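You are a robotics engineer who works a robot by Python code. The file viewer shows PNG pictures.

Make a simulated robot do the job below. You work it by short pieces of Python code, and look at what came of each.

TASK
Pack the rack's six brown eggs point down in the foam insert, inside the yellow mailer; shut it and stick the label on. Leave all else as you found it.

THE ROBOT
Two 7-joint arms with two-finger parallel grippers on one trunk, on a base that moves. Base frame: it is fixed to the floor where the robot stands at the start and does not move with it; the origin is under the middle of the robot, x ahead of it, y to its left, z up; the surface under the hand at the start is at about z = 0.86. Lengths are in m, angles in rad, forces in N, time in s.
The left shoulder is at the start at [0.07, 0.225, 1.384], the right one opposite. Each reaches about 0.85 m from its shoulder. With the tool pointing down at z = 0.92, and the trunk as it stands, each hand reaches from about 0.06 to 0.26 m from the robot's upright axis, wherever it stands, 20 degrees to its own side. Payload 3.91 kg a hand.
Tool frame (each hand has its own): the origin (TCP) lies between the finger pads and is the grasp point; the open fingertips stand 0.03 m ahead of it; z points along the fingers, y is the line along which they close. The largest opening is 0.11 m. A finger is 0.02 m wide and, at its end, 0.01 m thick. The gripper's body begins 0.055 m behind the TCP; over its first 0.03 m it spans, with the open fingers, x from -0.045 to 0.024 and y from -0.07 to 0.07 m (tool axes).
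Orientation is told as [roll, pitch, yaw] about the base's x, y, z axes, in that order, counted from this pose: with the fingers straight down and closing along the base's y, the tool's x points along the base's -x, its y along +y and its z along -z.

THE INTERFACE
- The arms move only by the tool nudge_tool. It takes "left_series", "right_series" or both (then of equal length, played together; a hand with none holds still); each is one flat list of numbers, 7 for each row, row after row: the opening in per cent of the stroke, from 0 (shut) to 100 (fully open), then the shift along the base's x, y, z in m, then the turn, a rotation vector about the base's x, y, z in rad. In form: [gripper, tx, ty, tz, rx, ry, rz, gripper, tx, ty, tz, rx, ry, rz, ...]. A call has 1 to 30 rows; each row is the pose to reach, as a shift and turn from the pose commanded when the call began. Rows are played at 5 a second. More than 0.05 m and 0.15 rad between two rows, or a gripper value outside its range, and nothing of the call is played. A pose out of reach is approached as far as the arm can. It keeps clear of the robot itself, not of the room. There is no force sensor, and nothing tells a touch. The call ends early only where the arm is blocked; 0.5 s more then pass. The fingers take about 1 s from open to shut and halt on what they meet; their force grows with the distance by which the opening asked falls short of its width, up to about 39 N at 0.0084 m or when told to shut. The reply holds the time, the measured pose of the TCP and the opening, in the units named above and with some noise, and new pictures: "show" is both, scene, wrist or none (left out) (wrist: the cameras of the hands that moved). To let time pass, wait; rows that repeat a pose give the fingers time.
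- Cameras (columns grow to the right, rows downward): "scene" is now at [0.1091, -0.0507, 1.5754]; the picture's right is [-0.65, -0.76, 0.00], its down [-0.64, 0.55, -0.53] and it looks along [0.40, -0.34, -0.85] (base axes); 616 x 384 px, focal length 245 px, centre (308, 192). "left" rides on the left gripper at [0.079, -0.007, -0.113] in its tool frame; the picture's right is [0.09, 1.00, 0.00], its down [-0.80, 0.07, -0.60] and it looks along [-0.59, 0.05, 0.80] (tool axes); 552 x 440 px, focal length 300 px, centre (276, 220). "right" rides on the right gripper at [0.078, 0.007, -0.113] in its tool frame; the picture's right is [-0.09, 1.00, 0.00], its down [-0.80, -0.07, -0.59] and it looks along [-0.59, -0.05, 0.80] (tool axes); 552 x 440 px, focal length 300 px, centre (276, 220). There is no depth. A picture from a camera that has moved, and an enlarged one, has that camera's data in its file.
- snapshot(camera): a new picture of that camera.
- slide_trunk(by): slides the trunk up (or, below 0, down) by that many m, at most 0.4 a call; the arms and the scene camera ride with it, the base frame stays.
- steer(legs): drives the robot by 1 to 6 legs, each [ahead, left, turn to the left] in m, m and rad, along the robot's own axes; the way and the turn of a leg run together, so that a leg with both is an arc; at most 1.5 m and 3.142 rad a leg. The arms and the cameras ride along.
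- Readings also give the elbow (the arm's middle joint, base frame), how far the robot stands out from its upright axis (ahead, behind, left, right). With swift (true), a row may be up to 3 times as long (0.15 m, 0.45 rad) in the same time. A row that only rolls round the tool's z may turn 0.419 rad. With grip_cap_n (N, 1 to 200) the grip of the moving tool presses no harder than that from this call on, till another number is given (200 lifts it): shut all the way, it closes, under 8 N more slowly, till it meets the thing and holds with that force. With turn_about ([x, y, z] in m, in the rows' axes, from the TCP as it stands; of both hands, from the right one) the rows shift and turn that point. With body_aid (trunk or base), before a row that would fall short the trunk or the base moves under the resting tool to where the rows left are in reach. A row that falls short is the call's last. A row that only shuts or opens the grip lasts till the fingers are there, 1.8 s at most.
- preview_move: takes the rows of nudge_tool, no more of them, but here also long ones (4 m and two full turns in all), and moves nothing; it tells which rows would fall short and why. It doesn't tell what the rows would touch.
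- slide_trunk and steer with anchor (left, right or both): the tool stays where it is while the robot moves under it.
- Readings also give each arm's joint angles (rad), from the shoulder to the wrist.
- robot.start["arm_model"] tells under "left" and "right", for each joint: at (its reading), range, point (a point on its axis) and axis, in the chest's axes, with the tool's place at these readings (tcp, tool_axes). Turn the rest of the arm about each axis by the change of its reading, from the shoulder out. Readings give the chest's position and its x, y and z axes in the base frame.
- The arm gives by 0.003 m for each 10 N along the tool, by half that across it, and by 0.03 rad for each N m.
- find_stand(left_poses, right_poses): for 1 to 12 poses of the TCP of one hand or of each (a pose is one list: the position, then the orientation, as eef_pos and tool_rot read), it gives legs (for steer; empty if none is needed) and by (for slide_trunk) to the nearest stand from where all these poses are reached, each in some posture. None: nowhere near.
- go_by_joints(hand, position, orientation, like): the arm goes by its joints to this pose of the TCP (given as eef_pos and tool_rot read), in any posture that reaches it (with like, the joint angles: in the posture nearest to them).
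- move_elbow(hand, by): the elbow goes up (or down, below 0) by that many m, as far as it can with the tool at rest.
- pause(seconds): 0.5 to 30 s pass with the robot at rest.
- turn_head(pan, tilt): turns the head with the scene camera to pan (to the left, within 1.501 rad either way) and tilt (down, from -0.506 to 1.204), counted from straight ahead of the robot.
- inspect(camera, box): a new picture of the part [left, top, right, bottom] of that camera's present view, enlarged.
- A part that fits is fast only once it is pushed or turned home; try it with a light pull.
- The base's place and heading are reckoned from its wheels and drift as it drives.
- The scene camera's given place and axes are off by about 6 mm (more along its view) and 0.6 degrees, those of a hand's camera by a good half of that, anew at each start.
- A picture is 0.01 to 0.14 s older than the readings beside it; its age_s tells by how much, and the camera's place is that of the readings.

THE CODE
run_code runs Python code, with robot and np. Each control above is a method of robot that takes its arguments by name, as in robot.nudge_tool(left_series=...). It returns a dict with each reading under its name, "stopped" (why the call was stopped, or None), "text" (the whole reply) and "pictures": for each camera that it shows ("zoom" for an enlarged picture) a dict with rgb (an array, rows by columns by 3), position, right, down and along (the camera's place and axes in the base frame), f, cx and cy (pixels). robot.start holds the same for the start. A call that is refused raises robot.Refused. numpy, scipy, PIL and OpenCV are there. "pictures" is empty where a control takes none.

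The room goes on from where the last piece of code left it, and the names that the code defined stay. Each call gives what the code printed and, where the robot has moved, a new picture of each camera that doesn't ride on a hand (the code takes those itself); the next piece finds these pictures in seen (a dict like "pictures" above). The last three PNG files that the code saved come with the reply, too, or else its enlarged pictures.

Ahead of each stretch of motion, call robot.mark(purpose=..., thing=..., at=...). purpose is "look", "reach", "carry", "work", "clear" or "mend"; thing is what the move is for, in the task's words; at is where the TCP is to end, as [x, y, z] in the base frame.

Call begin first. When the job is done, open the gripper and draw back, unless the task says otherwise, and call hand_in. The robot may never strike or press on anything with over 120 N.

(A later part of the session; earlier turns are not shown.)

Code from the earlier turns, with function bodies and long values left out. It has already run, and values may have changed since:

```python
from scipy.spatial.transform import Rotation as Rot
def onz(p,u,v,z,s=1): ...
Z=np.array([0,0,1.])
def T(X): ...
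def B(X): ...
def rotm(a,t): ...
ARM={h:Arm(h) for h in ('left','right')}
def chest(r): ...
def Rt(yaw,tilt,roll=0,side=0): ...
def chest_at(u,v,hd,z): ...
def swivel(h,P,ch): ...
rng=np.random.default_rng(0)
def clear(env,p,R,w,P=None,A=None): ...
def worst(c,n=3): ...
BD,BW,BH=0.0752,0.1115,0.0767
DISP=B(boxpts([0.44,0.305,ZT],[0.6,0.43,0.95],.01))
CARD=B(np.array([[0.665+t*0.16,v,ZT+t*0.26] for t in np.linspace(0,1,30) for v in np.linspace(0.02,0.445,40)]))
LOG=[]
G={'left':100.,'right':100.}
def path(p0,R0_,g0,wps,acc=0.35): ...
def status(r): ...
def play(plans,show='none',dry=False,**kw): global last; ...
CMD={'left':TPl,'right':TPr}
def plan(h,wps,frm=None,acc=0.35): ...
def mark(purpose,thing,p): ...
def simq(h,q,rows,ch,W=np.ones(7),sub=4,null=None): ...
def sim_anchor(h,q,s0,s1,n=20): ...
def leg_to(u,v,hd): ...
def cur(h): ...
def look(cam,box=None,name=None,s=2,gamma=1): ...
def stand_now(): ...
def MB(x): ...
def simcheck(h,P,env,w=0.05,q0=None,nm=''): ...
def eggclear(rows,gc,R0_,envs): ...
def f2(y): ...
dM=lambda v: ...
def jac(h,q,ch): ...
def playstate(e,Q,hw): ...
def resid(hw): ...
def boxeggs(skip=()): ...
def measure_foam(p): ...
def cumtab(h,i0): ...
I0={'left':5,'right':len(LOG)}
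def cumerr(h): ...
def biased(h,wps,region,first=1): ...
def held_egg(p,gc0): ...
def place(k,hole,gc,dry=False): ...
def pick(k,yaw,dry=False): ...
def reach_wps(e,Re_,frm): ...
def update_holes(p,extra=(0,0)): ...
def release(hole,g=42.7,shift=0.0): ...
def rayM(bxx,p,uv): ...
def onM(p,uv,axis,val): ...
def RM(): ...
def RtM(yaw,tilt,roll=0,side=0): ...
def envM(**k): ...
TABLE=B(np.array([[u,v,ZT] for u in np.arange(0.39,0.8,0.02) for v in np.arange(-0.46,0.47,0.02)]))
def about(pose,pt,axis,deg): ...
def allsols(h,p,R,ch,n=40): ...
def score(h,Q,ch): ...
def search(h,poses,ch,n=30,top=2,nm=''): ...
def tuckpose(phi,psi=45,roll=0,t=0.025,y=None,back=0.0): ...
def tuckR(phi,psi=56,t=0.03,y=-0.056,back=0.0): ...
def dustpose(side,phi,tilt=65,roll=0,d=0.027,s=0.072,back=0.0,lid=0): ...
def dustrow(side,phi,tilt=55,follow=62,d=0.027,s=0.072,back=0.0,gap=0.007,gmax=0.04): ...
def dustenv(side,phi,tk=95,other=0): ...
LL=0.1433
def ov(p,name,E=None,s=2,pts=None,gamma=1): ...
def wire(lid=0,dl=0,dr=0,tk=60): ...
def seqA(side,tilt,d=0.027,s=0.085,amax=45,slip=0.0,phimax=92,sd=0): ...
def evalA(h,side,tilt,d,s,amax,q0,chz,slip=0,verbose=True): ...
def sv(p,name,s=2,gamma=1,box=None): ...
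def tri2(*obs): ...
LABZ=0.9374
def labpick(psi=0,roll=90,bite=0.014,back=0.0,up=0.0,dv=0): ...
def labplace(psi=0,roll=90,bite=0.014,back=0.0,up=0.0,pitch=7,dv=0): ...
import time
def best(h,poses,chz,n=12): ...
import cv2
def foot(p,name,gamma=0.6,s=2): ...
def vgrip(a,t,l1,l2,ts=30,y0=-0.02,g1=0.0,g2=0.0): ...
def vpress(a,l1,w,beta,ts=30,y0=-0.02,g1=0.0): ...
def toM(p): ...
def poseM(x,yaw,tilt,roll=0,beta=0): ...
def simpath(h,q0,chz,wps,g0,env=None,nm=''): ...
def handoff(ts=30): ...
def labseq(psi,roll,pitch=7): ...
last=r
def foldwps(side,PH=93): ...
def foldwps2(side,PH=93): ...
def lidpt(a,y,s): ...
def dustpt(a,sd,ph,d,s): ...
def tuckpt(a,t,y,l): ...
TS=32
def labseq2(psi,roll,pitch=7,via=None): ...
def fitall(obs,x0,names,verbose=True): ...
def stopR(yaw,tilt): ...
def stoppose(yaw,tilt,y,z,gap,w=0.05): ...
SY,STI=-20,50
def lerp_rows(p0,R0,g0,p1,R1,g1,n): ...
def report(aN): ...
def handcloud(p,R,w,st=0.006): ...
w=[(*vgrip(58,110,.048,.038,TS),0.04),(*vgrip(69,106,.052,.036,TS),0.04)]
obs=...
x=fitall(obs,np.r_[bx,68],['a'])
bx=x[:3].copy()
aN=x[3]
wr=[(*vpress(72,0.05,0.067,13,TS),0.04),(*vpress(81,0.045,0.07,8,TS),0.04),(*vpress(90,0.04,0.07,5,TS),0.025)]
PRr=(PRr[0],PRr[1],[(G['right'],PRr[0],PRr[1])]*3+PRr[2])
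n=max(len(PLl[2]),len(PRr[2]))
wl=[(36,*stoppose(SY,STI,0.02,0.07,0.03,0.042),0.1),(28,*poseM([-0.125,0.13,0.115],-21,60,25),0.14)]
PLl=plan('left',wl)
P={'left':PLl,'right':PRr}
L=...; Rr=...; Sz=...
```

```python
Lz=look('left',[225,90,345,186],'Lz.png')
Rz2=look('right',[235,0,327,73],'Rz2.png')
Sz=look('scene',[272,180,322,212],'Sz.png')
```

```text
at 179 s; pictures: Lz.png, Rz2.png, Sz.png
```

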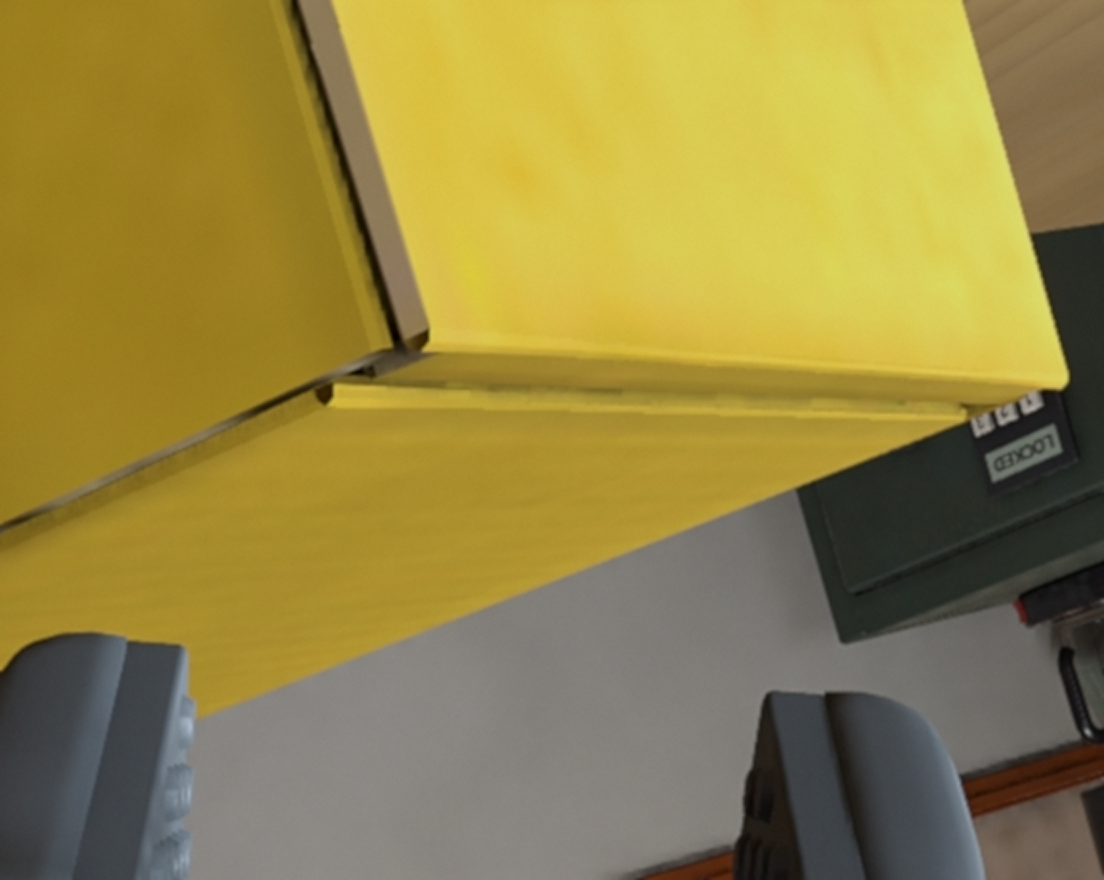

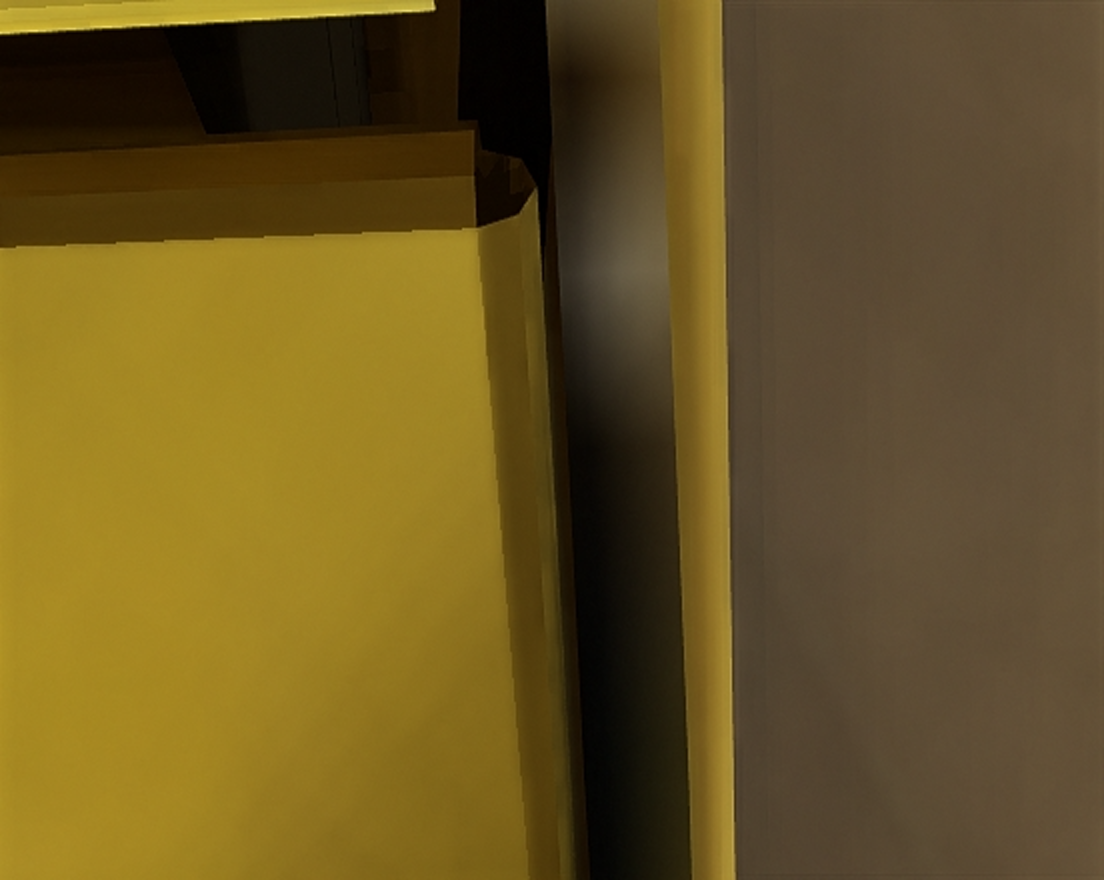

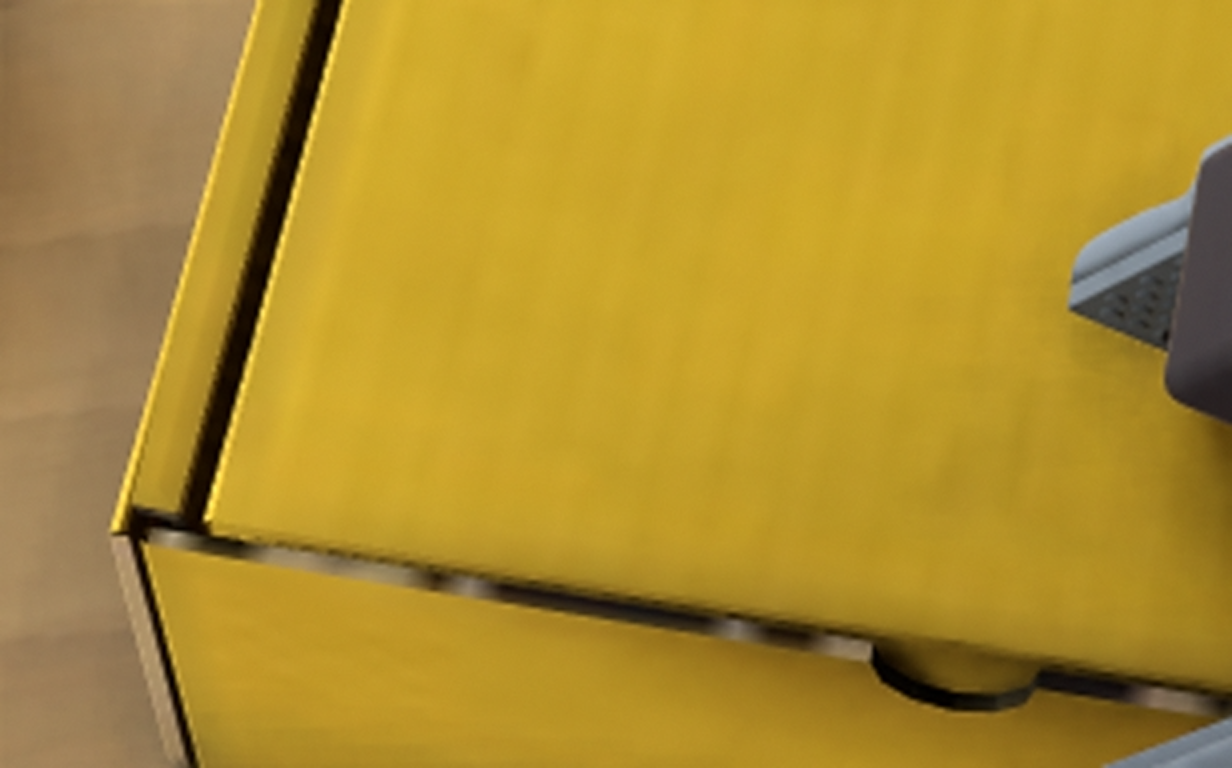

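```python
p,R=CMD['right']; g=G['right']
mark('work','lid of the yellow mailer',p-0.0015*Z)
r=play({'right':(p,R,[(g,p-0.0015*Z,R)]*2)})
Lz=look('left',[225,90,345,186],'Lz.png')
p,R=CMD['right']
w=[(g,p+0.02*Z,R,0.08),(40,*poseM([0.0,-0.075,0.17],85,30),0.18)]
mark('clear','lid of the yellow mailer',w[-1][1])
r=play({'right':(p,R,path(p,R,g,w))})
Lz2=look('left',[225,90,345,186],'Lz2.png')
Sz=look('scene',[265,150,375,235],'Sz.png')
```

```text
left T [ 0.4467 -0.128   0.9901] w 0.0312 q [0.702, 1.189, -2.077, 2.011, 0.888, -0.361, 0.511]
right T [ 0.4514 -0.318   0.9642] w 0.0701 q [1.389, 0.304, -2.169, 1.464, -0.363, 0.054, 1.105]
t 179.7 stopped None chest [-0.0322, -0.1545, 1.4311] [-0.0394, -0.1583, -0.768]
left T [ 0.4468 -0.1283  0.9901] w 0.0312 q [0.726, 1.185, -2.105, 2.012, 0.895, -0.365, 0.515]
right T [ 0.4833 -0.4014  1.0522] w 0.0456 q [1.613, 0.417, -2.145, 1.464, -0.527, 0.307, 1.218]
t 181.5 stopped None chest [-0.0322, -0.155, 1.4306] [-0.0394, -0.1583, -0.768]
at 181 s; pictures: scene, Lz.png, Lz2.png, Sz.png
```

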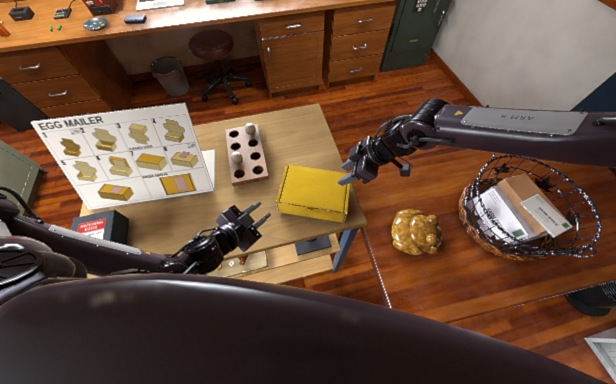

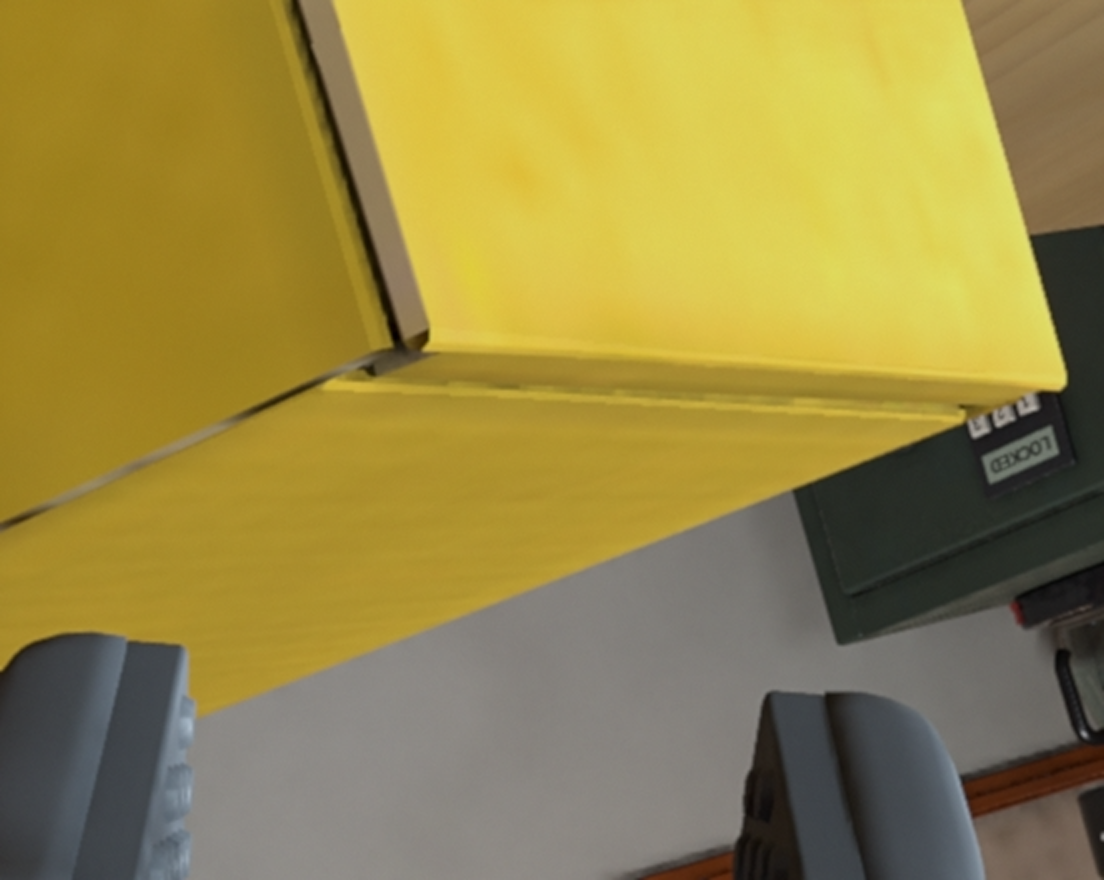

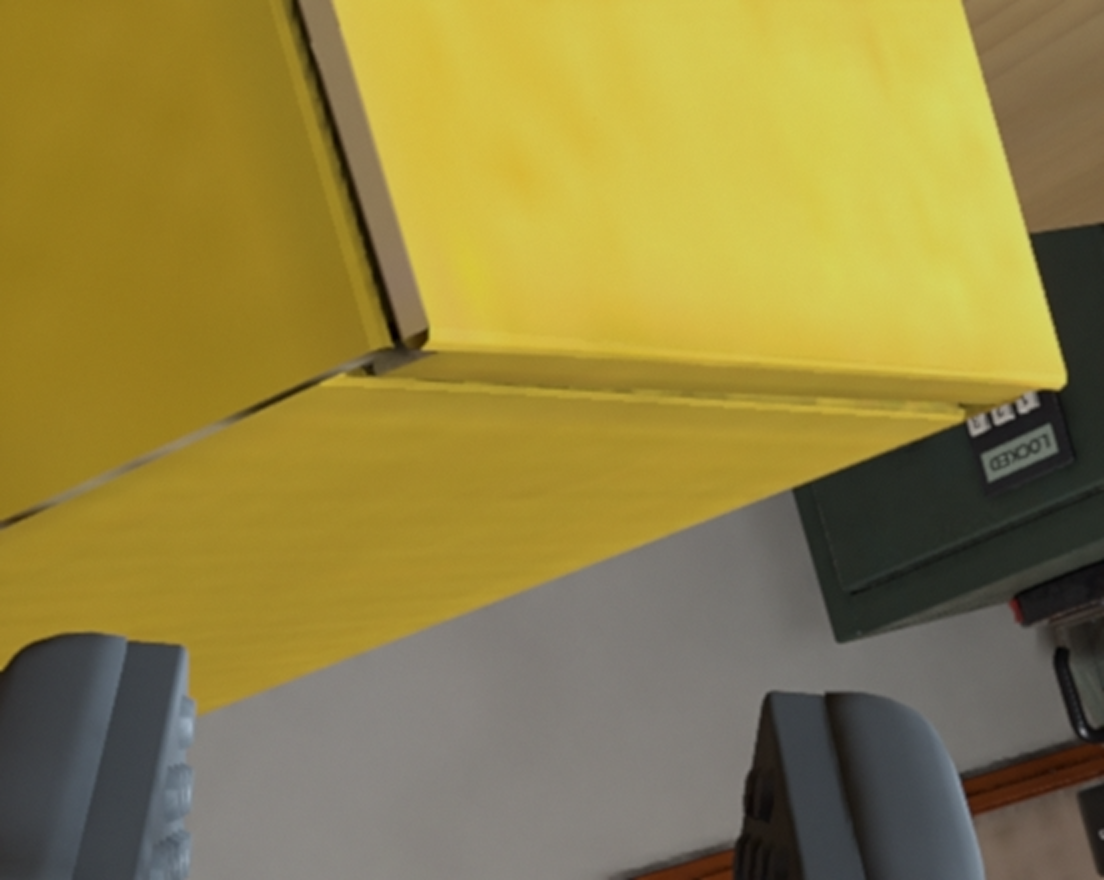

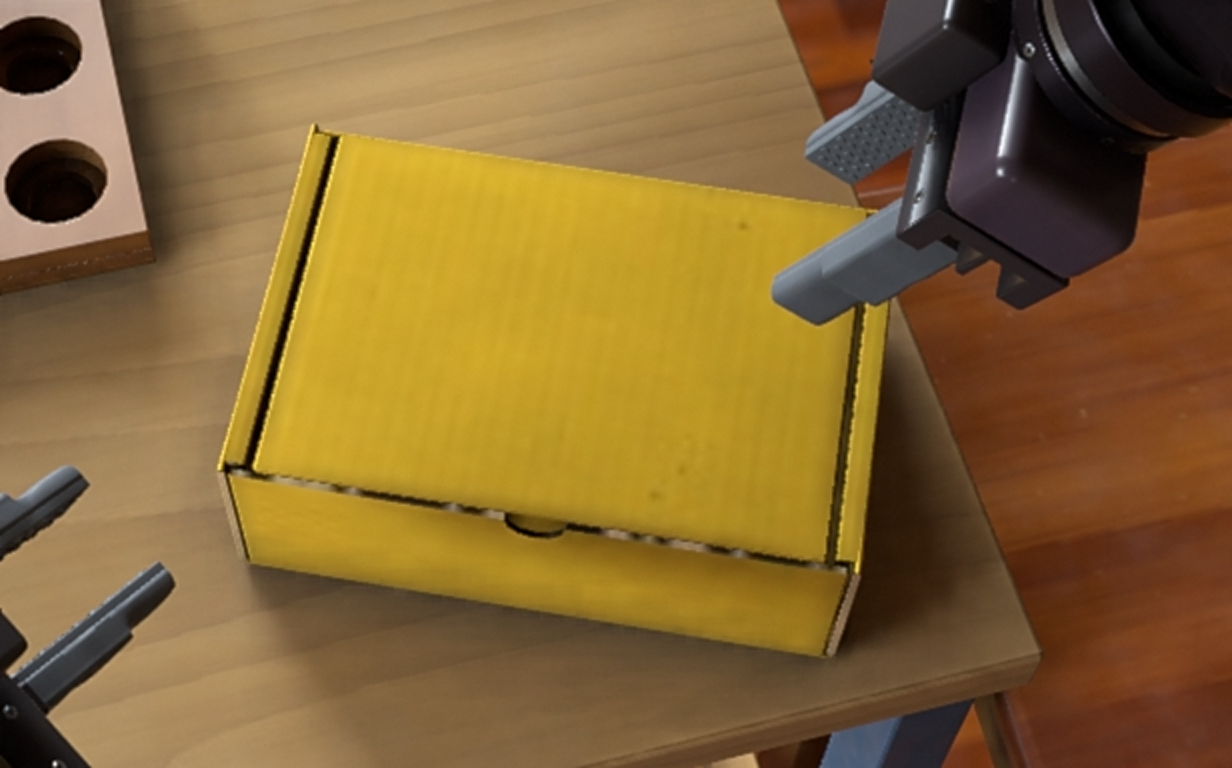

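```python
obs=[(Sz,(218,468),(-BD,BW,0.078)),(Sz,(861,571),(-BD,-BW,0.078)),(Sz,(248,562),(-BD,BW,0)),(Sz,(835,656),(-BD,-BW,0)),(Sz,(313,125),(BD,BW,0.078)),
     (Lz2,(428,346),(-BD,BW,0.078)),(Lz2,(1066,388),(BD,BW,0.078)),(Lz2,(963,414),lambda x:lidpt(x[3],.1,0)+[0,0,.001]),(Lz2,(322,384),lambda x:lidpt(x[3],.1,LL)+[0,0,.001])]
x=fitall(obs,np.r_[bx,91],['a']); bx=x[:3].copy()
s0=stand_now(); print(s0)
PSI=-22
def labpick(psi=PSI,roll=90,bite=0.015,back=0.0,up=0.0,dv=0):
    R=Rt(psi,90,roll); tip=B([0.461+bite,0.3665+dv,LABZ+up]); return tip-R[:,2]*(0.03+back),R
def labplace(psi=PSI,roll=90,bite=0.015,back=0.0,up=0.0,pitch=10,dv=0):
    R=rotm(dM([0,1,0]),np.radians(pitch))@RtM(psi,90,roll); L_=0.1143-bite; a=np.radians(pitch)
    tip=MB([0.057-L_*np.cos(a),-0.0195+dv,0.0795+L_*np.sin(a)+up]); return tip-R[:,2]*(0.03+back),R
for st2 in ((-0.06,-0.16,-2,1.33),(-0.05,-0.16,0,1.36),(-0.06,-0.16,3,1.36),(-0.04,-0.16,5,1.39)):
    c2=chest_at(*st2); print('STAND',st2)
    ql=sim_anchor('left',np.array(last['left_joint angles']),s0,(*s0[:3],st2[3]),6)[0][-1]
    Qr=sim_anchor('right',np.array(last['right_joint angles']),s0,(*s0[:3],st2[3]),6)[0]; Qr=sim_anchor('right',Qr[-1],(*s0[:3],st2[3]),st2,10)[0]; print('  right',np.round(Qr[-1],2),score('right',Qr,chest_at(*s0[:3],st2[3]))[1])
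    x0,R0_,_,_=ARM['left'].fk(ql,c2); print('  left at',np.round(T(x0),3),np.round(ql,2))
    pg=labpick(back=0.05)
    Q=simpath('left',ql,c2,[(22,*pg,0.2),(22,*labpick(),0.1)],28,None,'  reach')
    Q=simpath('left',Q[-1],c2,[(0,*labpick(up=0.04,back=0.015),0.1),(0,*labplace(up=0.05),0.3),(0,*labplace(),0.1),(8,*labplace(back=0.035),0.1)],0,None,'  carry')
```

```text
[  0.5222  -0.3173 -24.2285] {'a': 91.3} res [ 1.2  0.3  0.2 -0.9 -1.1  0.9 -0.7  0.7  0.5 -0.3 -0.9  0.5 -0.7 -0.1  1.5  1.9  1.1 -0.3]
(np.float64(0.01087766870161936), np.float64(-0.1627664778866269), np.float64(-26.203158666047226), 1.4306)
STAND (-0.06, -0.16, -2, 1.33)
  right [ 1.91  1.   -2.19  1.7  -0.71  0.33  1.27] j3 0.37 body 0.181 cam 0.095 dq 0.05 sw 114->111
  left at [0.319 0.044 0.993] [ 0.86  1.47 -2.07  2.36  0.71 -0.42  0.46]
  reach left 15 rows j5 -0.16 body 0.145 cam 0.062 dq 0.77 sw 136->132 [ 0.35  0.81 -1.29  0.27  1.35  0.74  0.52]
  carry left 21 rows j4 -1.52 body -0.075 cam 0.089 dq 0.28 sw 146->-111 [ 0.34 -1.04 -1.95 -1.28  0.93  0.78  0.3 ]
STAND (-0.05, -0.16, 0, 1.36)
  right [ 1.87  1.07 -2.23  1.74 -0.67  0.27  1.24] j3 0.34 body 0.181 cam 0.096 dq 0.06 sw 115->112
  left at [0.322 0.057 0.993] [ 0.82  1.38 -2.09  2.26  0.78 -0.4   0.46]
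  reach left 15 rows j5 -0.10 body 0.145 cam 0.064 dq 0.98 sw 139->108 [ 0.33  0.71 -0.93  0.26  1.08  1.08  0.23]
  carry left 21 rows j4 -1.41 body -0.075 cam 0.087 dq 0.27 sw 116->-126 [ 0.53 -1.04 -1.59 -1.18  0.91  0.89  0.06]
STAND (-0.06, -0.16, 3, 1.36)
  right [ 1.89  1.13 -2.24  1.74 -0.68  0.27  1.23] j3 0.32 body 0.182 cam 0.096 dq 0.07 sw 115->112
  left at [0.3   0.077 0.993] [ 0.82  1.38 -2.09  2.26  0.78 -0.4   0.46]
  reach left 15 rows j5 -0.05 body 0.146 cam 0.064 dq 0.99 sw 139->102 [ 0.43  0.66 -0.97  0.22  0.97  1.12  0.13]
  carry left 21 rows j4 -1.36 body -0.075 cam 0.087 dq 0.25 sw 109->-125 [ 0.53 -1.04 -1.63 -1.13  0.83  0.89  0.  ]
STAND (-0.04, -0.16, 5, 1.39)
  right [ 1.86  1.23 -2.28  1.81 -0.64  0.21  1.19] j3 0.28 body 0.181 cam 0.097 dq 0.09 sw 116->112
  left at [0.311 0.089 0.993] [ 0.78  1.3  -2.1   2.16  0.84 -0.39  0.48]
  reach left 15 rows j5 -0.08 body 0.146 cam 0.065 dq 0.85 sw 142->92 [ 0.44  0.6  -0.82  0.18  0.69  1.27 -0.17]
  carry left 21 rows j4 -1.28 body -0.075 cam 0.090 dq 0.30 sw 97->-130 [ 0.48 -1.   -1.61 -1.04  0.85  0.89 -0.08]
at 181 s; pictures: none, as the robot has not moved
```

```python
qL0=np.array(last['left_joint angles']); qR0=np.array(last['right_joint angles'])
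_slide={}
def slid(z):
    k=round(z,2)
    if k not in _slide: _slide[k]=sim_anchor('left',qL0,s0,(*s0[:3],k),5)[0][-1]
    return _slide[k]
def lin(poses,n=5):
    out=[]
    for (p0,R0_),(p1,R1),m in zip(poses[:-1],poses[1:],n):
        rv=Rot.from_matrix(R1@R0_.T).as_rotvec()
        out+=[(0,p0+(p1-p0)*k,Rot.from_rotvec(rv*k).as_matrix()@R0_) for k in np.linspace(0,1,m+1)[1:]]
    return out
def chain(u,v,hd,z,psi):
    c2=chest_at(u,v,hd,round(z,2)); q=slid(z); x0,R0_,_,_=ARM['left'].fk(q,c2)
    rows=lin([(x0,R0_),labpick(psi,back=0.05),labpick(psi),labpick(psi,up=0.04,back=0.015),labplace(psi,up=0.05),labplace(psi),labplace(psi,back=0.035)],[8,2,2,14,2,1])
    Q=simq('left',q,[(0,x0,R0_)]+rows,c2,sub=1); return score('left',Q,c2),Q
t0=time.time(); res=[]
while time.time()-t0<50:
    prm=(rng.uniform(-0.13,0.02),rng.uniform(-0.165,0.0),rng.uniform(-15,25),rng.uniform(1.24,1.40),rng.uniform(-35,-5))
    try: (sc,t),Q=chain(*prm)
    except Exception as e: continue
    res.append((sc,prm,t,Q))
res.sort(key=lambda r:-r[0]); print(len(res))
for sc,prm,t,Q in res[:12]: print(f'{sc:.2f}',np.round(prm,3),t,np.round(Q[9],2),np.round(Q[-1],2))
```

```text
1006
0.26 [-0.053 -0.158 13.95   1.349 -6.762] j5 0.26 body 0.079 cam 0.053 dq 0.34 sw 136->79 [ 0.74  0.77 -1.93  0.68  1.13  0.18  0.22] [ 0.84 -0.01 -2.03  1.3   0.77 -0.52 -0.57]
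0.25 [ -0.043  -0.131  16.892   1.34  -14.595] j2 0.25 body 0.075 cam 0.059 dq 0.34 sw 134->82 [ 0.78  0.75 -1.9   0.72  1.1   0.37  0.19] [ 0.89 -0.05 -2.04  1.29  0.64 -0.4  -0.47]
0.23 [-0.049 -0.121 14.187  1.332 -8.473] j2 0.23 body 0.067 cam 0.052 dq 0.26 sw 134->74 [ 0.83  0.88 -1.97  0.99  1.08  0.15  0.06] [ 0.82 -0.08 -1.98  1.29  0.72 -0.53 -0.59]
0.23 [ -0.053  -0.143  19.843   1.32  -13.147] j2 0.23 body 0.075 cam 0.058 dq 0.33 sw 131->82 [ 0.85  0.74 -1.88  0.76  1.    0.39  0.14] [ 0.93 -0.07 -2.02  1.32  0.59 -0.42 -0.46]
0.23 [  0.013  -0.096  16.89    1.336 -15.084] j2 0.23 body 0.036 cam 0.058 dq 0.24 sw 136->69 [ 0.79  0.92 -2.01  1.08  1.15  0.28  0.01] [ 0.76 -0.08 -2.02  1.35  0.71 -0.43 -0.66]
0.23 [  0.003  -0.088  17.929   1.333 -24.534] j2 0.23 body 0.071 cam 0.065 dq 0.30 sw 135->80 [ 0.81  0.87 -1.95  0.95  1.11  0.51  0.09] [ 0.89 -0.07 -2.04  1.34  0.55 -0.28 -0.47]
0.23 [ -0.053  -0.086   8.466   1.335 -10.744] j5 0.23 body 0.067 cam 0.052 dq 0.23 sw 135->73 [ 0.8   0.98 -2.    1.12  1.15  0.08  0.01] [ 0.82 -0.07 -1.94  1.25  0.72 -0.53 -0.59]
0.23 [ -0.122  -0.099   3.346   1.317 -18.816] j4 0.23 body 0.102 cam 0.061 dq 0.38 sw 134->91 [ 0.76  0.89 -1.92  0.72  1.15  0.28  0.28] [ 1.02  0.06 -1.96  1.21  0.55 -0.36 -0.27]
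0.22 [ -0.038  -0.122  18.312   1.331 -24.247] j2 0.22 body 0.082 cam 0.067 dq 0.47 sw 133->94 [ 0.75  0.65 -1.77  0.51  1.11  0.69  0.27] [ 1.03 -0.07 -2.14  1.28  0.57 -0.25 -0.27]
0.22 [ -0.005  -0.119  15.627   1.317 -16.678] j4 0.22 body 0.071 cam 0.057 dq 0.27 sw 134->76 [ 0.82  0.96 -1.97  1.03  1.12  0.35  0.07] [ 0.86  0.02 -2.01  1.46  0.66 -0.44 -0.59]
0.22 [ -0.06   -0.094  10.226   1.336 -18.89 ] j5 0.22 body 0.078 cam 0.061 dq 0.33 sw 136->83 [ 0.76  0.85 -1.95  0.82  1.16  0.32  0.18] [ 0.91 -0.03 -2.    1.22  0.6  -0.36 -0.41]
0.22 [ -0.011  -0.14   15.688   1.317 -11.316] j4 0.22 body 0.059 cam 0.054 dq 0.27 sw 134->74 [ 0.82  0.96 -1.97  1.03  1.11  0.26  0.08] [ 0.83  0.03 -2.    1.48  0.74 -0.51 -0.67]
at 181 s; pictures: none, as the robot has not moved
```

```python
def nullmove(h,q,ch,dz):
    a=ARM[h]; q=np.array(q,float); x0,R0_,P,A=a.fk(q,ch); z0=P[3][2]
    for i in range(200):
        x_,R_,P,A=a.fk(q,ch); J=np.vstack([np.cross(A,x_-P).T,0.3*A.T]); n=np.linalg.svd(J)[2][-1]
        gz=sum(n[k]*np.cross(A[k],P[3]-P[k])[2] for k in range(3)); rem=z0+dz-P[3][2]
        if abs(rem)<0.002: break
        q=q+n*np.sign(gz*rem)*0.02
        x_,R_,P,A=a.fk(q,ch); J=np.vstack([np.cross(A,x_-P).T,0.3*A.T]); q=q+np.linalg.pinv(J)@np.r_[x0-x_,0.3*Rot.from_matrix(R0_@R_.T).as_rotvec()]
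    return q
ch=chest(last); _sl={}
for dz in (0,-0.05,-0.1,-0.15): q=nullmove('left',qL0,ch,dz); print(dz,np.round(q,2),swivel('left',ARM['left'].fk(q,ch)[2],ch))
def slid(z,dz):
    k=(round(z,2),dz)
    if k not in _sl: _sl[k]=sim_anchor('left',nullmove('left',qL0,ch,dz),s0,(*s0[:3],k[0]),5)[0][-1]
    return _sl[k]
def chain(u,v,hd,z,psi,dz):
    c2=chest_at(u,v,hd,round(z,2)); q=slid(z,dz); x0,R0_,_,_=ARM['left'].fk(q,c2)
    rows=lin([(x0,R0_),labpick(psi,back=0.05),labpick(psi),labpick(psi,up=0.04,back=0.015),labplace(psi,up=0.05),labplace(psi),labplace(psi,back=0.035)],[8,2,2,14,2,1])
    Q=simq('left',q,[(0,x0,R0_)]+rows,c2,sub=1); return score('left',Q,c2),Q
t0=time.time(); res=[]
while time.time()-t0<50:
    prm=(rng.uniform(-0.13,0.0),rng.uniform(-0.165,-0.06),rng.uniform(-12,15),rng.uniform(1.28,1.39),rng.uniform(-32,-10),rng.choice([-0.04,-0.07,-0.1]))
    try: (sc,t),Q=chain(*prm)
    except Exception as e: continue
    res.append((sc,prm,t,Q))
res.sort(key=lambda r:-r[0]); print(len(res))
for sc,prm,t,Q in res[:12]: print(f'{sc:.2f}',np.round(prm,3),t,np.round(Q[9],2),np.round(Q[-1],2))
```

```text
0 [ 0.73  1.18 -2.1   2.01  0.9  -0.36  0.52] 143.29962598466
-0.05 [-0.53  1.02 -0.58  2.05  0.41 -0.2   0.21] 102.98596399069925
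-0.1 [-0.76  0.52 -0.08  2.06 -0.08 -0.16 -0.1 ] 66.22043264350454
-0.15 [-0.71 -0.06  0.29  2.04 -0.61 -0.25 -0.44] 26.74943210170359
984
0.43 [ -0.029  -0.132   5.575   1.388 -19.717  -0.04 ] j4 0.43 body 0.050 cam 0.074 dq 0.32 sw 122->36 [ 0.19  0.8  -0.79  0.72  0.62  0.95 -0.32] [ 0.34  0.17 -1.33  1.34  0.34 -0.02 -1.05]
0.42 [ -0.07   -0.108  -3.032   1.385 -21.885  -0.04 ] j4 0.42 body 0.083 cam 0.074 dq 0.37 sw 125->42 [ 0.11  0.81 -0.73  0.66  0.75  0.94 -0.2 ] [ 0.39  0.21 -1.26  1.28  0.35 -0.01 -0.96]
0.41 [ -0.034  -0.146  10.718   1.382 -21.57   -0.04 ] j4 0.41 body 0.063 cam 0.074 dq 0.35 sw 120->41 [ 0.37  0.74 -0.86  0.63  0.42  1.04 -0.43] [ 0.41  0.16 -1.37  1.33  0.25  0.   -1.  ]
0.40 [ -0.007  -0.122  11.04    1.377 -24.725  -0.04 ] j4 0.40 body 0.050 cam 0.074 dq 0.30 sw 121->38 [ 0.28  0.81 -0.88  0.79  0.47  1.01 -0.42] [ 0.38  0.14 -1.38  1.34  0.22  0.02 -1.03]
0.40 [ -0.017  -0.135   7.173   1.376 -24.96   -0.04 ] j4 0.40 body 0.066 cam 0.074 dq 0.34 sw 123->41 [ 0.24  0.82 -0.82  0.7   0.55  1.07 -0.33] [ 0.39  0.22 -1.35  1.39  0.24  0.02 -1.  ]
0.40 [ -0.113  -0.132   1.483   1.382 -16.118  -0.04 ] j4 0.40 body 0.073 cam 0.072 dq 0.37 sw 121->42 [ 0.33  0.72 -0.77  0.56  0.52  0.9  -0.35] [ 0.46  0.12 -1.27  1.18  0.35 -0.04 -0.94]
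0.39 [ -0.054  -0.074  -0.392   1.379 -30.023  -0.04 ] j4 0.39 body 0.076 cam 0.074 dq 0.31 sw 124->44 [ 0.13  0.86 -0.8   0.8   0.65  1.   -0.28] [ 0.47  0.15 -1.3   1.21  0.2   0.07 -0.92]
0.39 [ -0.068  -0.143   6.644   1.39  -20.236  -0.04 ] j4 0.42 body 0.076 cam 0.074 dq 0.40 sw 119->45 [ 0.4   0.67 -0.82  0.46  0.45  1.08 -0.41] [ 0.46  0.15 -1.37  1.23  0.31  0.02 -0.93]
0.39 [ -0.029  -0.158   2.423   1.377 -21.279  -0.04 ] j4 0.39 body 0.069 cam 0.074 dq 0.40 sw 126->43 [ 0.17  0.81 -0.73  0.6   0.69  1.06 -0.2 ] [ 0.34  0.32 -1.3   1.47  0.34 -0.03 -1.01]
0.39 [ -0.011  -0.12    2.487   1.378 -24.869  -0.04 ] j4 0.39 body 0.057 cam 0.074 dq 0.33 sw 126->38 [ 0.07  0.88 -0.77  0.79  0.74  0.99 -0.22] [ 0.33  0.25 -1.3   1.43  0.29 -0.01 -1.04]
0.39 [ -0.066  -0.136   1.628   1.377 -23.609  -0.04 ] j4 0.40 body 0.095 cam 0.074 dq 0.41 sw 124->47 [ 0.27  0.77 -0.76  0.54  0.58  1.08 -0.28] [ 0.45  0.25 -1.31  1.33  0.28  0.01 -0.92]
0.39 [ -0.032  -0.127   8.887   1.383 -31.084  -0.07 ] j1 0.40 body 0.071 cam 0.078 dq 0.41 sw 99->36 [ 0.41  0.75 -0.8   0.55  0.07  1.24 -0.7 ] [ 0.38  0.15 -1.19  1.27 -0.03  0.13 -1.07]
at 181 s; pictures: none, as the robot has not moved
```

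```python
t0=time.time(); res=[]
while time.time()-t0<35:
    prm=(rng.uniform(-0.08,0.04),rng.uniform(-0.15,0.0),rng.uniform(-12,15),1.43,rng.uniform(-32,-10),rng.choice([-0.03,-0.045,-0.06]))
    try: (sc,t),Q=chain(*prm)
    except Exception as e: continue
    res.append((sc,prm,t,Q))
res.sort(key=lambda r:-r[0]); print(len(res))
for sc,prm,t,Q in res[:8]: print(f'{sc:.2f}',np.round(prm,3),t,np.round(Q[9],2),np.round(Q[-1],2))
for prm in ((-0.04,-0.115,3,1.38,-22,-0.045),(-0.05,-0.11,0,1.38,-22,-0.045),(-0.045,-0.11,0,1.40,-22,-0.045)):
    (sc,t),Q=chain(*prm); print(prm,sc,t,np.round(Q.min(0),2),np.round(Q.max(0),2))
```

```text
725
0.43 [ -0.036  -0.057 -10.977   1.43  -29.693  -0.06 ] j1 0.43 body 0.068 cam 0.081 dq 0.37 sw 110->33 [-0.14  0.73 -0.42  0.65  0.67  1.17 -0.35] [ 0.28  0.17 -1.1   1.17  0.26  0.16 -1.06]
0.42 [ -0.07   -0.1   -11.838   1.43  -16.376  -0.06 ] j1 0.42 body 0.049 cam 0.079 dq 0.38 sw 109->26 [-0.1   0.69 -0.36  0.6   0.7   0.99 -0.32] [ 0.2   0.15 -1.04  1.21  0.45  0.06 -1.12]
0.42 [ -0.009  -0.079  -7.782   1.43  -27.496  -0.06 ] j1 0.43 body 0.047 cam 0.081 dq 0.36 sw 110->28 [-0.15  0.73 -0.43  0.67  0.67  1.17 -0.35] [ 0.2   0.19 -1.12  1.26  0.28  0.14 -1.12]
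0.41 [ -0.042  -0.083  -6.32    1.43  -23.77   -0.06 ] j2 0.41 body 0.049 cam 0.081 dq 0.35 sw 107->28 [-0.04  0.72 -0.48  0.64  0.59  1.09 -0.41] [ 0.25  0.13 -1.12  1.17  0.3   0.13 -1.11]
0.40 [ -0.034  -0.084  -2.85    1.43  -27.633  -0.06 ] j2 0.40 body 0.058 cam 0.081 dq 0.37 sw 106->33 [ 0.08  0.71 -0.56  0.57  0.48  1.19 -0.48] [ 0.31  0.12 -1.18  1.14  0.22  0.17 -1.07]
0.40 [ -0.037  -0.038 -10.936   1.43  -30.922  -0.06 ] j2 0.40 body 0.066 cam 0.081 dq 0.33 sw 109->32 [-0.16  0.74 -0.45  0.72  0.67  1.12 -0.37] [ 0.31  0.12 -1.1   1.1   0.23  0.18 -1.06]
0.39 [ -0.059  -0.111  -6.142   1.43  -20.258  -0.06 ] j4 0.46 body 0.057 cam 0.080 dq 0.40 sw 107->31 [ 0.07  0.68 -0.46  0.49  0.54  1.13 -0.43] [ 0.25  0.17 -1.12  1.2   0.35  0.1  -1.09]
0.39 [ -0.04   -0.103  -0.443   1.43  -21.122  -0.045] j2 0.39 body 0.049 cam 0.079 dq 0.39 sw 116->36 [ 0.15  0.67 -0.67  0.5   0.66  1.09 -0.33] [ 0.34  0.11 -1.31  1.14  0.4   0.09 -1.  ]
(-0.04, -0.115, 3, 1.38, -22, -0.045) 0.3898818816319345 j4 0.39 body 0.057 cam 0.074 dq 0.30 sw 121->34 [-0.53  0.05 -1.24  0.83  0.22 -0.18 -1.07] [ 0.4   1.26 -0.61  2.12  0.68  0.98  0.21]
(-0.05, -0.11, 0, 1.38, -22, -0.045) 0.3862926978157719 j4 0.39 body 0.064 cam 0.074 dq 0.30 sw 122->35 [-0.55  0.07 -1.21  0.83  0.24 -0.19 -1.06] [ 0.4   1.27 -0.61  2.13  0.74  0.96  0.22]
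(-0.045, -0.11, 0, 1.4, -22, -0.045) 0.45032750585552206 j4 0.45 body 0.060 cam 0.076 dq 0.34 sw 119->36 [-0.51  0.05 -1.25  0.7   0.27 -0.15 -1.04] [ 0.4   1.2  -0.61  2.06  0.74  1.03  0.19]
at 181 s; pictures: none, as the robot has not moved
```

```python
ST2=(-0.04,-0.08,-7,1.43); PSI=-24
Qr=sim_anchor('right',qR0,s0,ST2,10)[0]; print('right',np.round(Qr[-1],2),score('right',Qr,chest_at(*s0))[1])
(sc,t),Q=chain(*ST2,PSI,-0.06); print(sc,t)
mark('reach','label',labpick(PSI)[0])
r=robot.move_elbow(hand='left',by=-0.06); last=r; status(r); print(r['stopped'],r['left_elbow'])
leg=leg_to(*ST2[:3]); print(leg)
r=robot.steer(legs=[leg],anchor='right'); last=r; status(r); print(r['text'][-300:])
for h in ('left','right'): CMD[h]=cur(h); I0[h]=len(LOG)
print(stand_now())
S=look('scene',name='S.png')
```

```text
right [ 1.69  0.91 -2.27  1.47 -0.51  0.41  1.09] j3 0.29 body 0.176 cam 0.098 dq 0.05 sw 117->120
0.41809065024566877 j2 0.42 body 0.049 cam 0.081 dq 0.35 sw 108->28
left T [ 0.4454 -0.129   0.9899] w 0.0312 q [-0.593, 0.962, -0.487, 2.054, 0.344, -0.188, 0.169]
right T [ 0.4822 -0.4012  1.0521] w 0.0434 q [1.616, 0.419, -2.145, 1.468, -0.527, 0.3, 1.216]
t 184.1 stopped None chest [-0.0342, -0.1546, 1.4295] [-0.0395, -0.1583, -0.768]
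None [0.2745, 0.1929, 1.2701]
[-0.07266152664574162, 0.06514079051381154, 0.3351583455054063]
left T [0.3611 0.0958 0.9906] w 0.0312 q [-0.592, 0.962, -0.489, 2.053, 0.346, -0.188, 0.169]
right T [ 0.4823 -0.4002  1.0537] w 0.0434 q [1.669, 0.925, -2.225, 1.47, -0.552, 0.398, 1.063]
t 187.6 stopped None chest [-0.0572, -0.0604, 1.4297] [-0.0581, -0.0561, -0.43]
92]
trunk travel left (down, up): [-0.925, 0.015]
robot x, y, heading: [-0.0581, -0.0561, -0.43]
stands out: [0.607, 0.265, 0.547, 0.531]
chest position: [-0.0572, -0.0604, 1.4297]
chest axes: [[0.909, -0.4167, -0.0031], [0.4167, 0.909, 0.0003], [0.0027, -0.0015, 1.0]]
head pan, tilt: [0.201, 1.051]
(np.float64(-0.03816921110988803), np.float64(-0.07117535615119042), np.float64(-6.837185190625399), 1.4297)
at 188 s; pictures: scene, S.png
```

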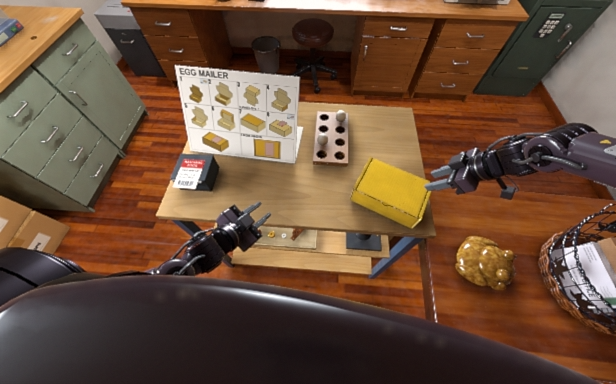

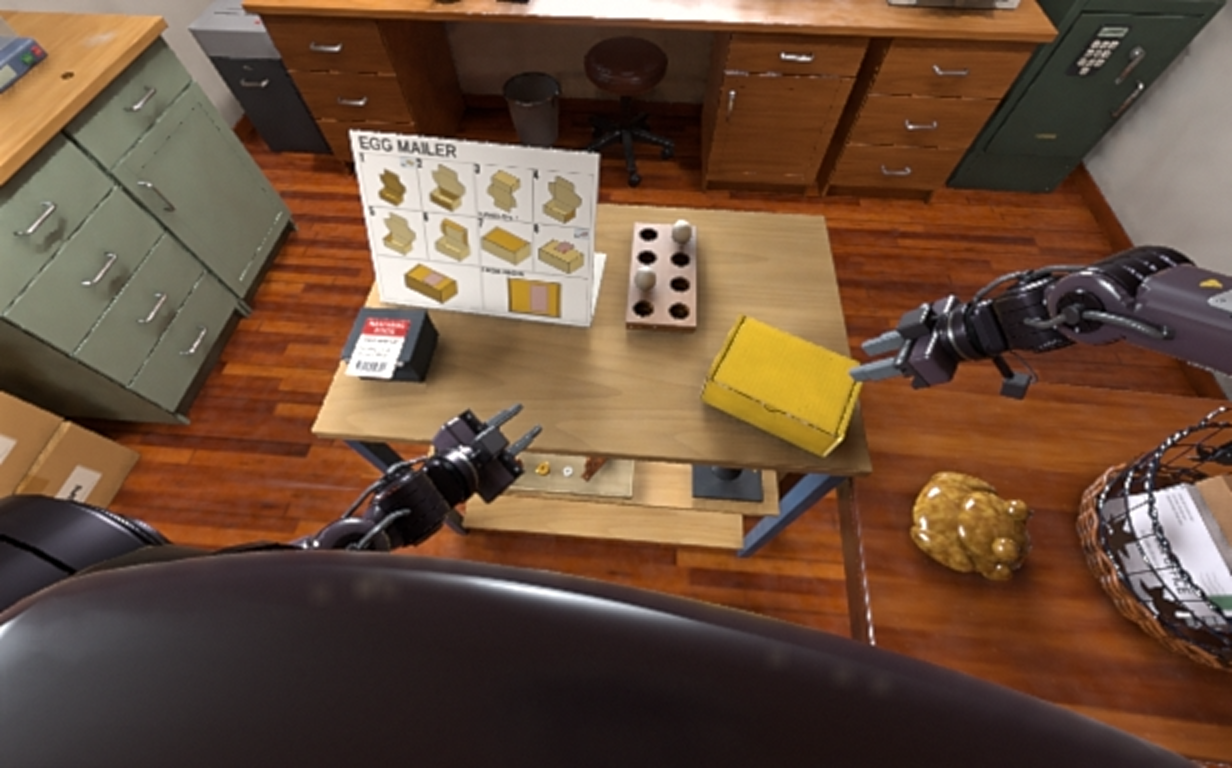

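```python
Sl=look('scene',[150,142,250,204],'Sl.png')
Sc=look('scene',[195,108,305,176],'Sc.png')
Sz=look('scene',[335,152,450,232],'Sz.png')
```

```text
at 188 s; pictures: Sl.png, Sc.png, Sz.png
```

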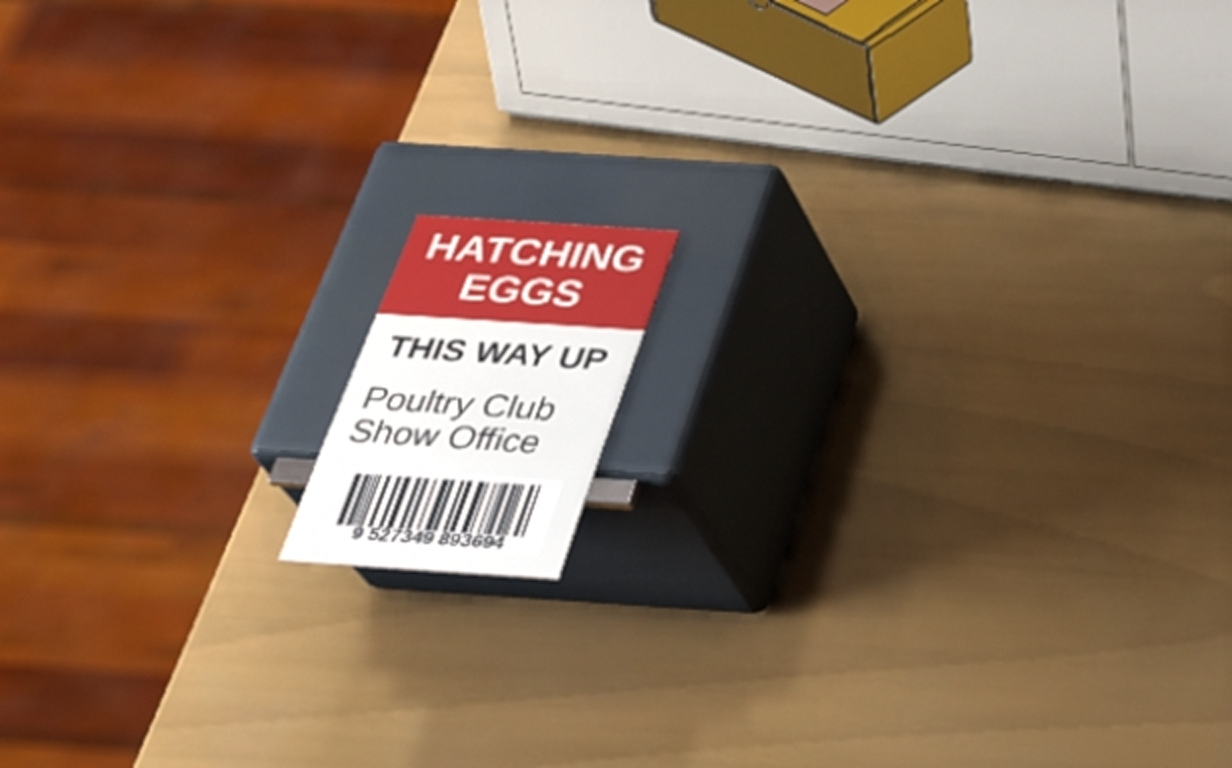

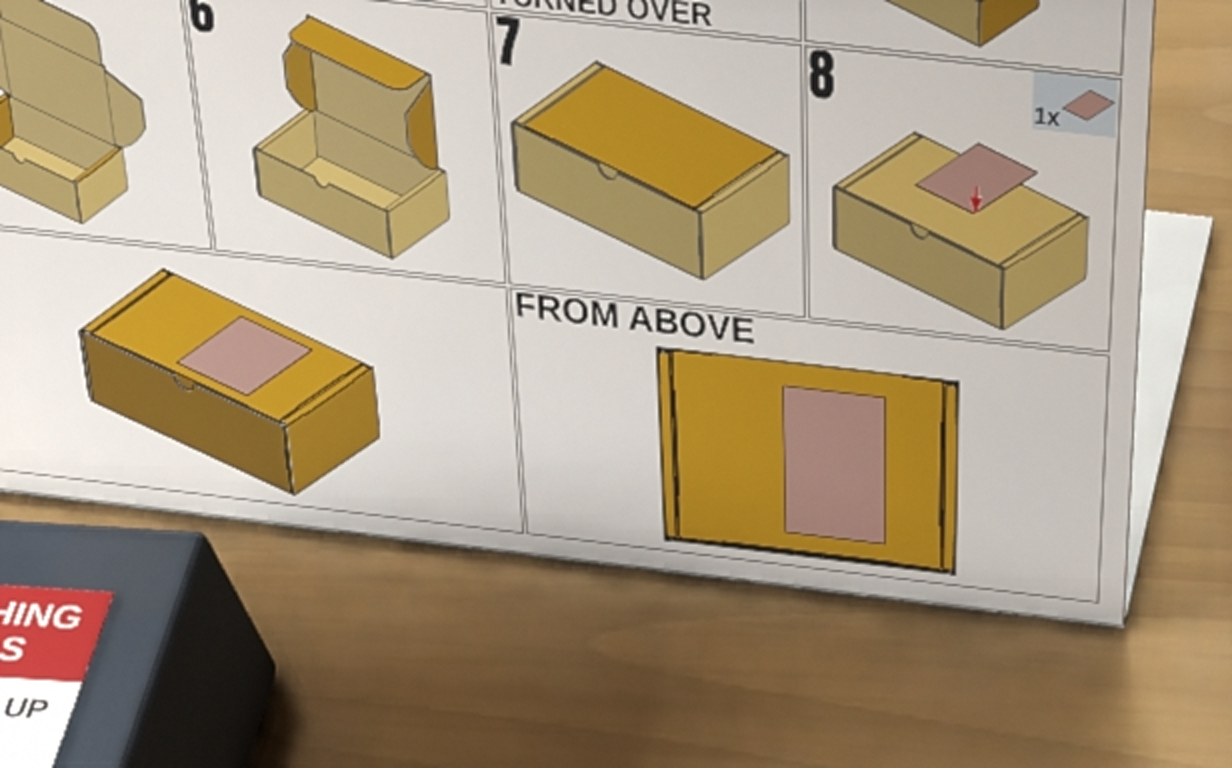

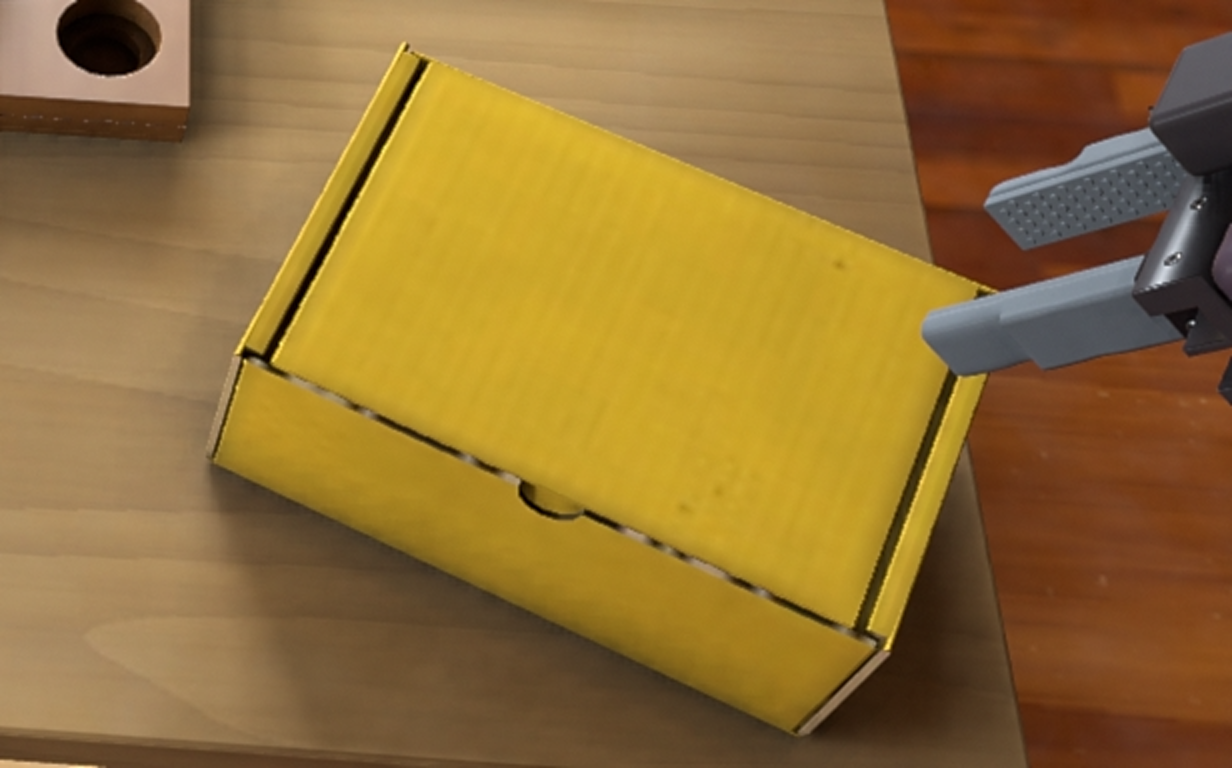

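```python
LC=np.array([T(onz(Sl,*uv,LABZ,2)) for uv in ((678,231),(416,215),(279,560),(560,580))]); print(LC, 'bar',T(onz(Sl,634,504,0.936,2)))
print('size',np.linalg.norm(LC[0]-LC[1]),np.linalg.norm(LC[2]-LC[3]),np.linalg.norm(LC[0]-LC[3]),np.linalg.norm(LC[1]-LC[2]))
d=LC[0]+LC[1]-LC[2]-LC[3]; LYAW=np.degrees(np.arctan2(d[1],d[0])); LN=(LC[2]+LC[3])/2; print(LYAW,LN)
Hm=cv2.getPerspectiveTransform(np.float32([(657,348),(959,381),(955,574),(666,540)]),np.float32([(BD,BW),(BD,-BW),(-BD,-BW),(-BD,BW)]))
print(cv2.perspectiveTransform(np.float32([[(783,385),(885,397),(885,544),(785,532)]]),Hm))
obs=[(Sz,(234,354),(-BD,BW,0.078)),(Sz,(891,652),(-BD,-BW,0.078)),(Sz,(207,455),(-BD,BW,0)),(Sz,(804,736),(-BD,-BW,0)),(Sz,(403,43),(BD,BW,0.078))]
x=fitall(obs,np.r_[bx,91],['a']); print(bx); bx=x[:3].copy()
def labpick(psi=PSI,roll=90,bite=0.015,back=0.0,up=0.0,dv=0):
    R=Rt(psi+LYAW,90,roll); tip=B([LN[0]+bite,LN[1]+dv,LABZ+up]); return tip-R[:,2]*(0.03+back),R
ENVD={'table':TABLE,'disp':DISP,'card':CARD}
print(T(DISP).min(0),T(DISP).max(0))
w=[(22,*labpick(PSI,back=0.035),0.2)]
p,R=cur('left'); pm=(p+w[0][1])/2+B([-0.02,0,0.0]); Rm=Rot.from_rotvec(Rot.from_matrix(w[0][2]@R.T).as_rotvec()*0.6).as_matrix()@R
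w=[(25,pm,Rm,0.2)]+w
P={'left':plan('left',w)}; Q=simcheck('left',P['left'],ENVD,w=0.025); play(P,dry=True)
```

```text
[[0.5702 0.3324 0.9374]
 [0.5695 0.4085 0.9374]
 [0.4549 0.4059 0.9374]
 [0.4552 0.3295 0.9374]] bar [0.4808 0.318  0.936 ]
size 0.07605294681081302 0.0763993578899699 0.11503784024281032 0.11461348491114774
1.3510823501192895 [0.455  0.3677 0.9374]
[[[ 0.0577  0.0181]
  [ 0.0571 -0.0575]
  [-0.0575 -0.0579]
  [-0.0573  0.0187]]]
[  0.5216  -0.3136 -24.0802] {'a': 91.0} res [ 1.4 -0.7 -0.1 -1.8 -0.7  2.2 -1.3  0.9  0.7 -0.3]
[  0.5222  -0.3173 -24.2285]
[0.44   0.305  0.8603] [0.6  0.43 0.95]
         j4 0.47 j2min 0.73 body 0.140 dq 0.22 sw 108 q [-0.21  0.73 -0.41  0.74  0.73  1.08 -0.33][('disp/tip-', 0.0013), ('disp/tip+', 0.0015)]
   cam self 0.075 rows 12
12 rows: every row is in reach
at 188 s; pictures: scene
```

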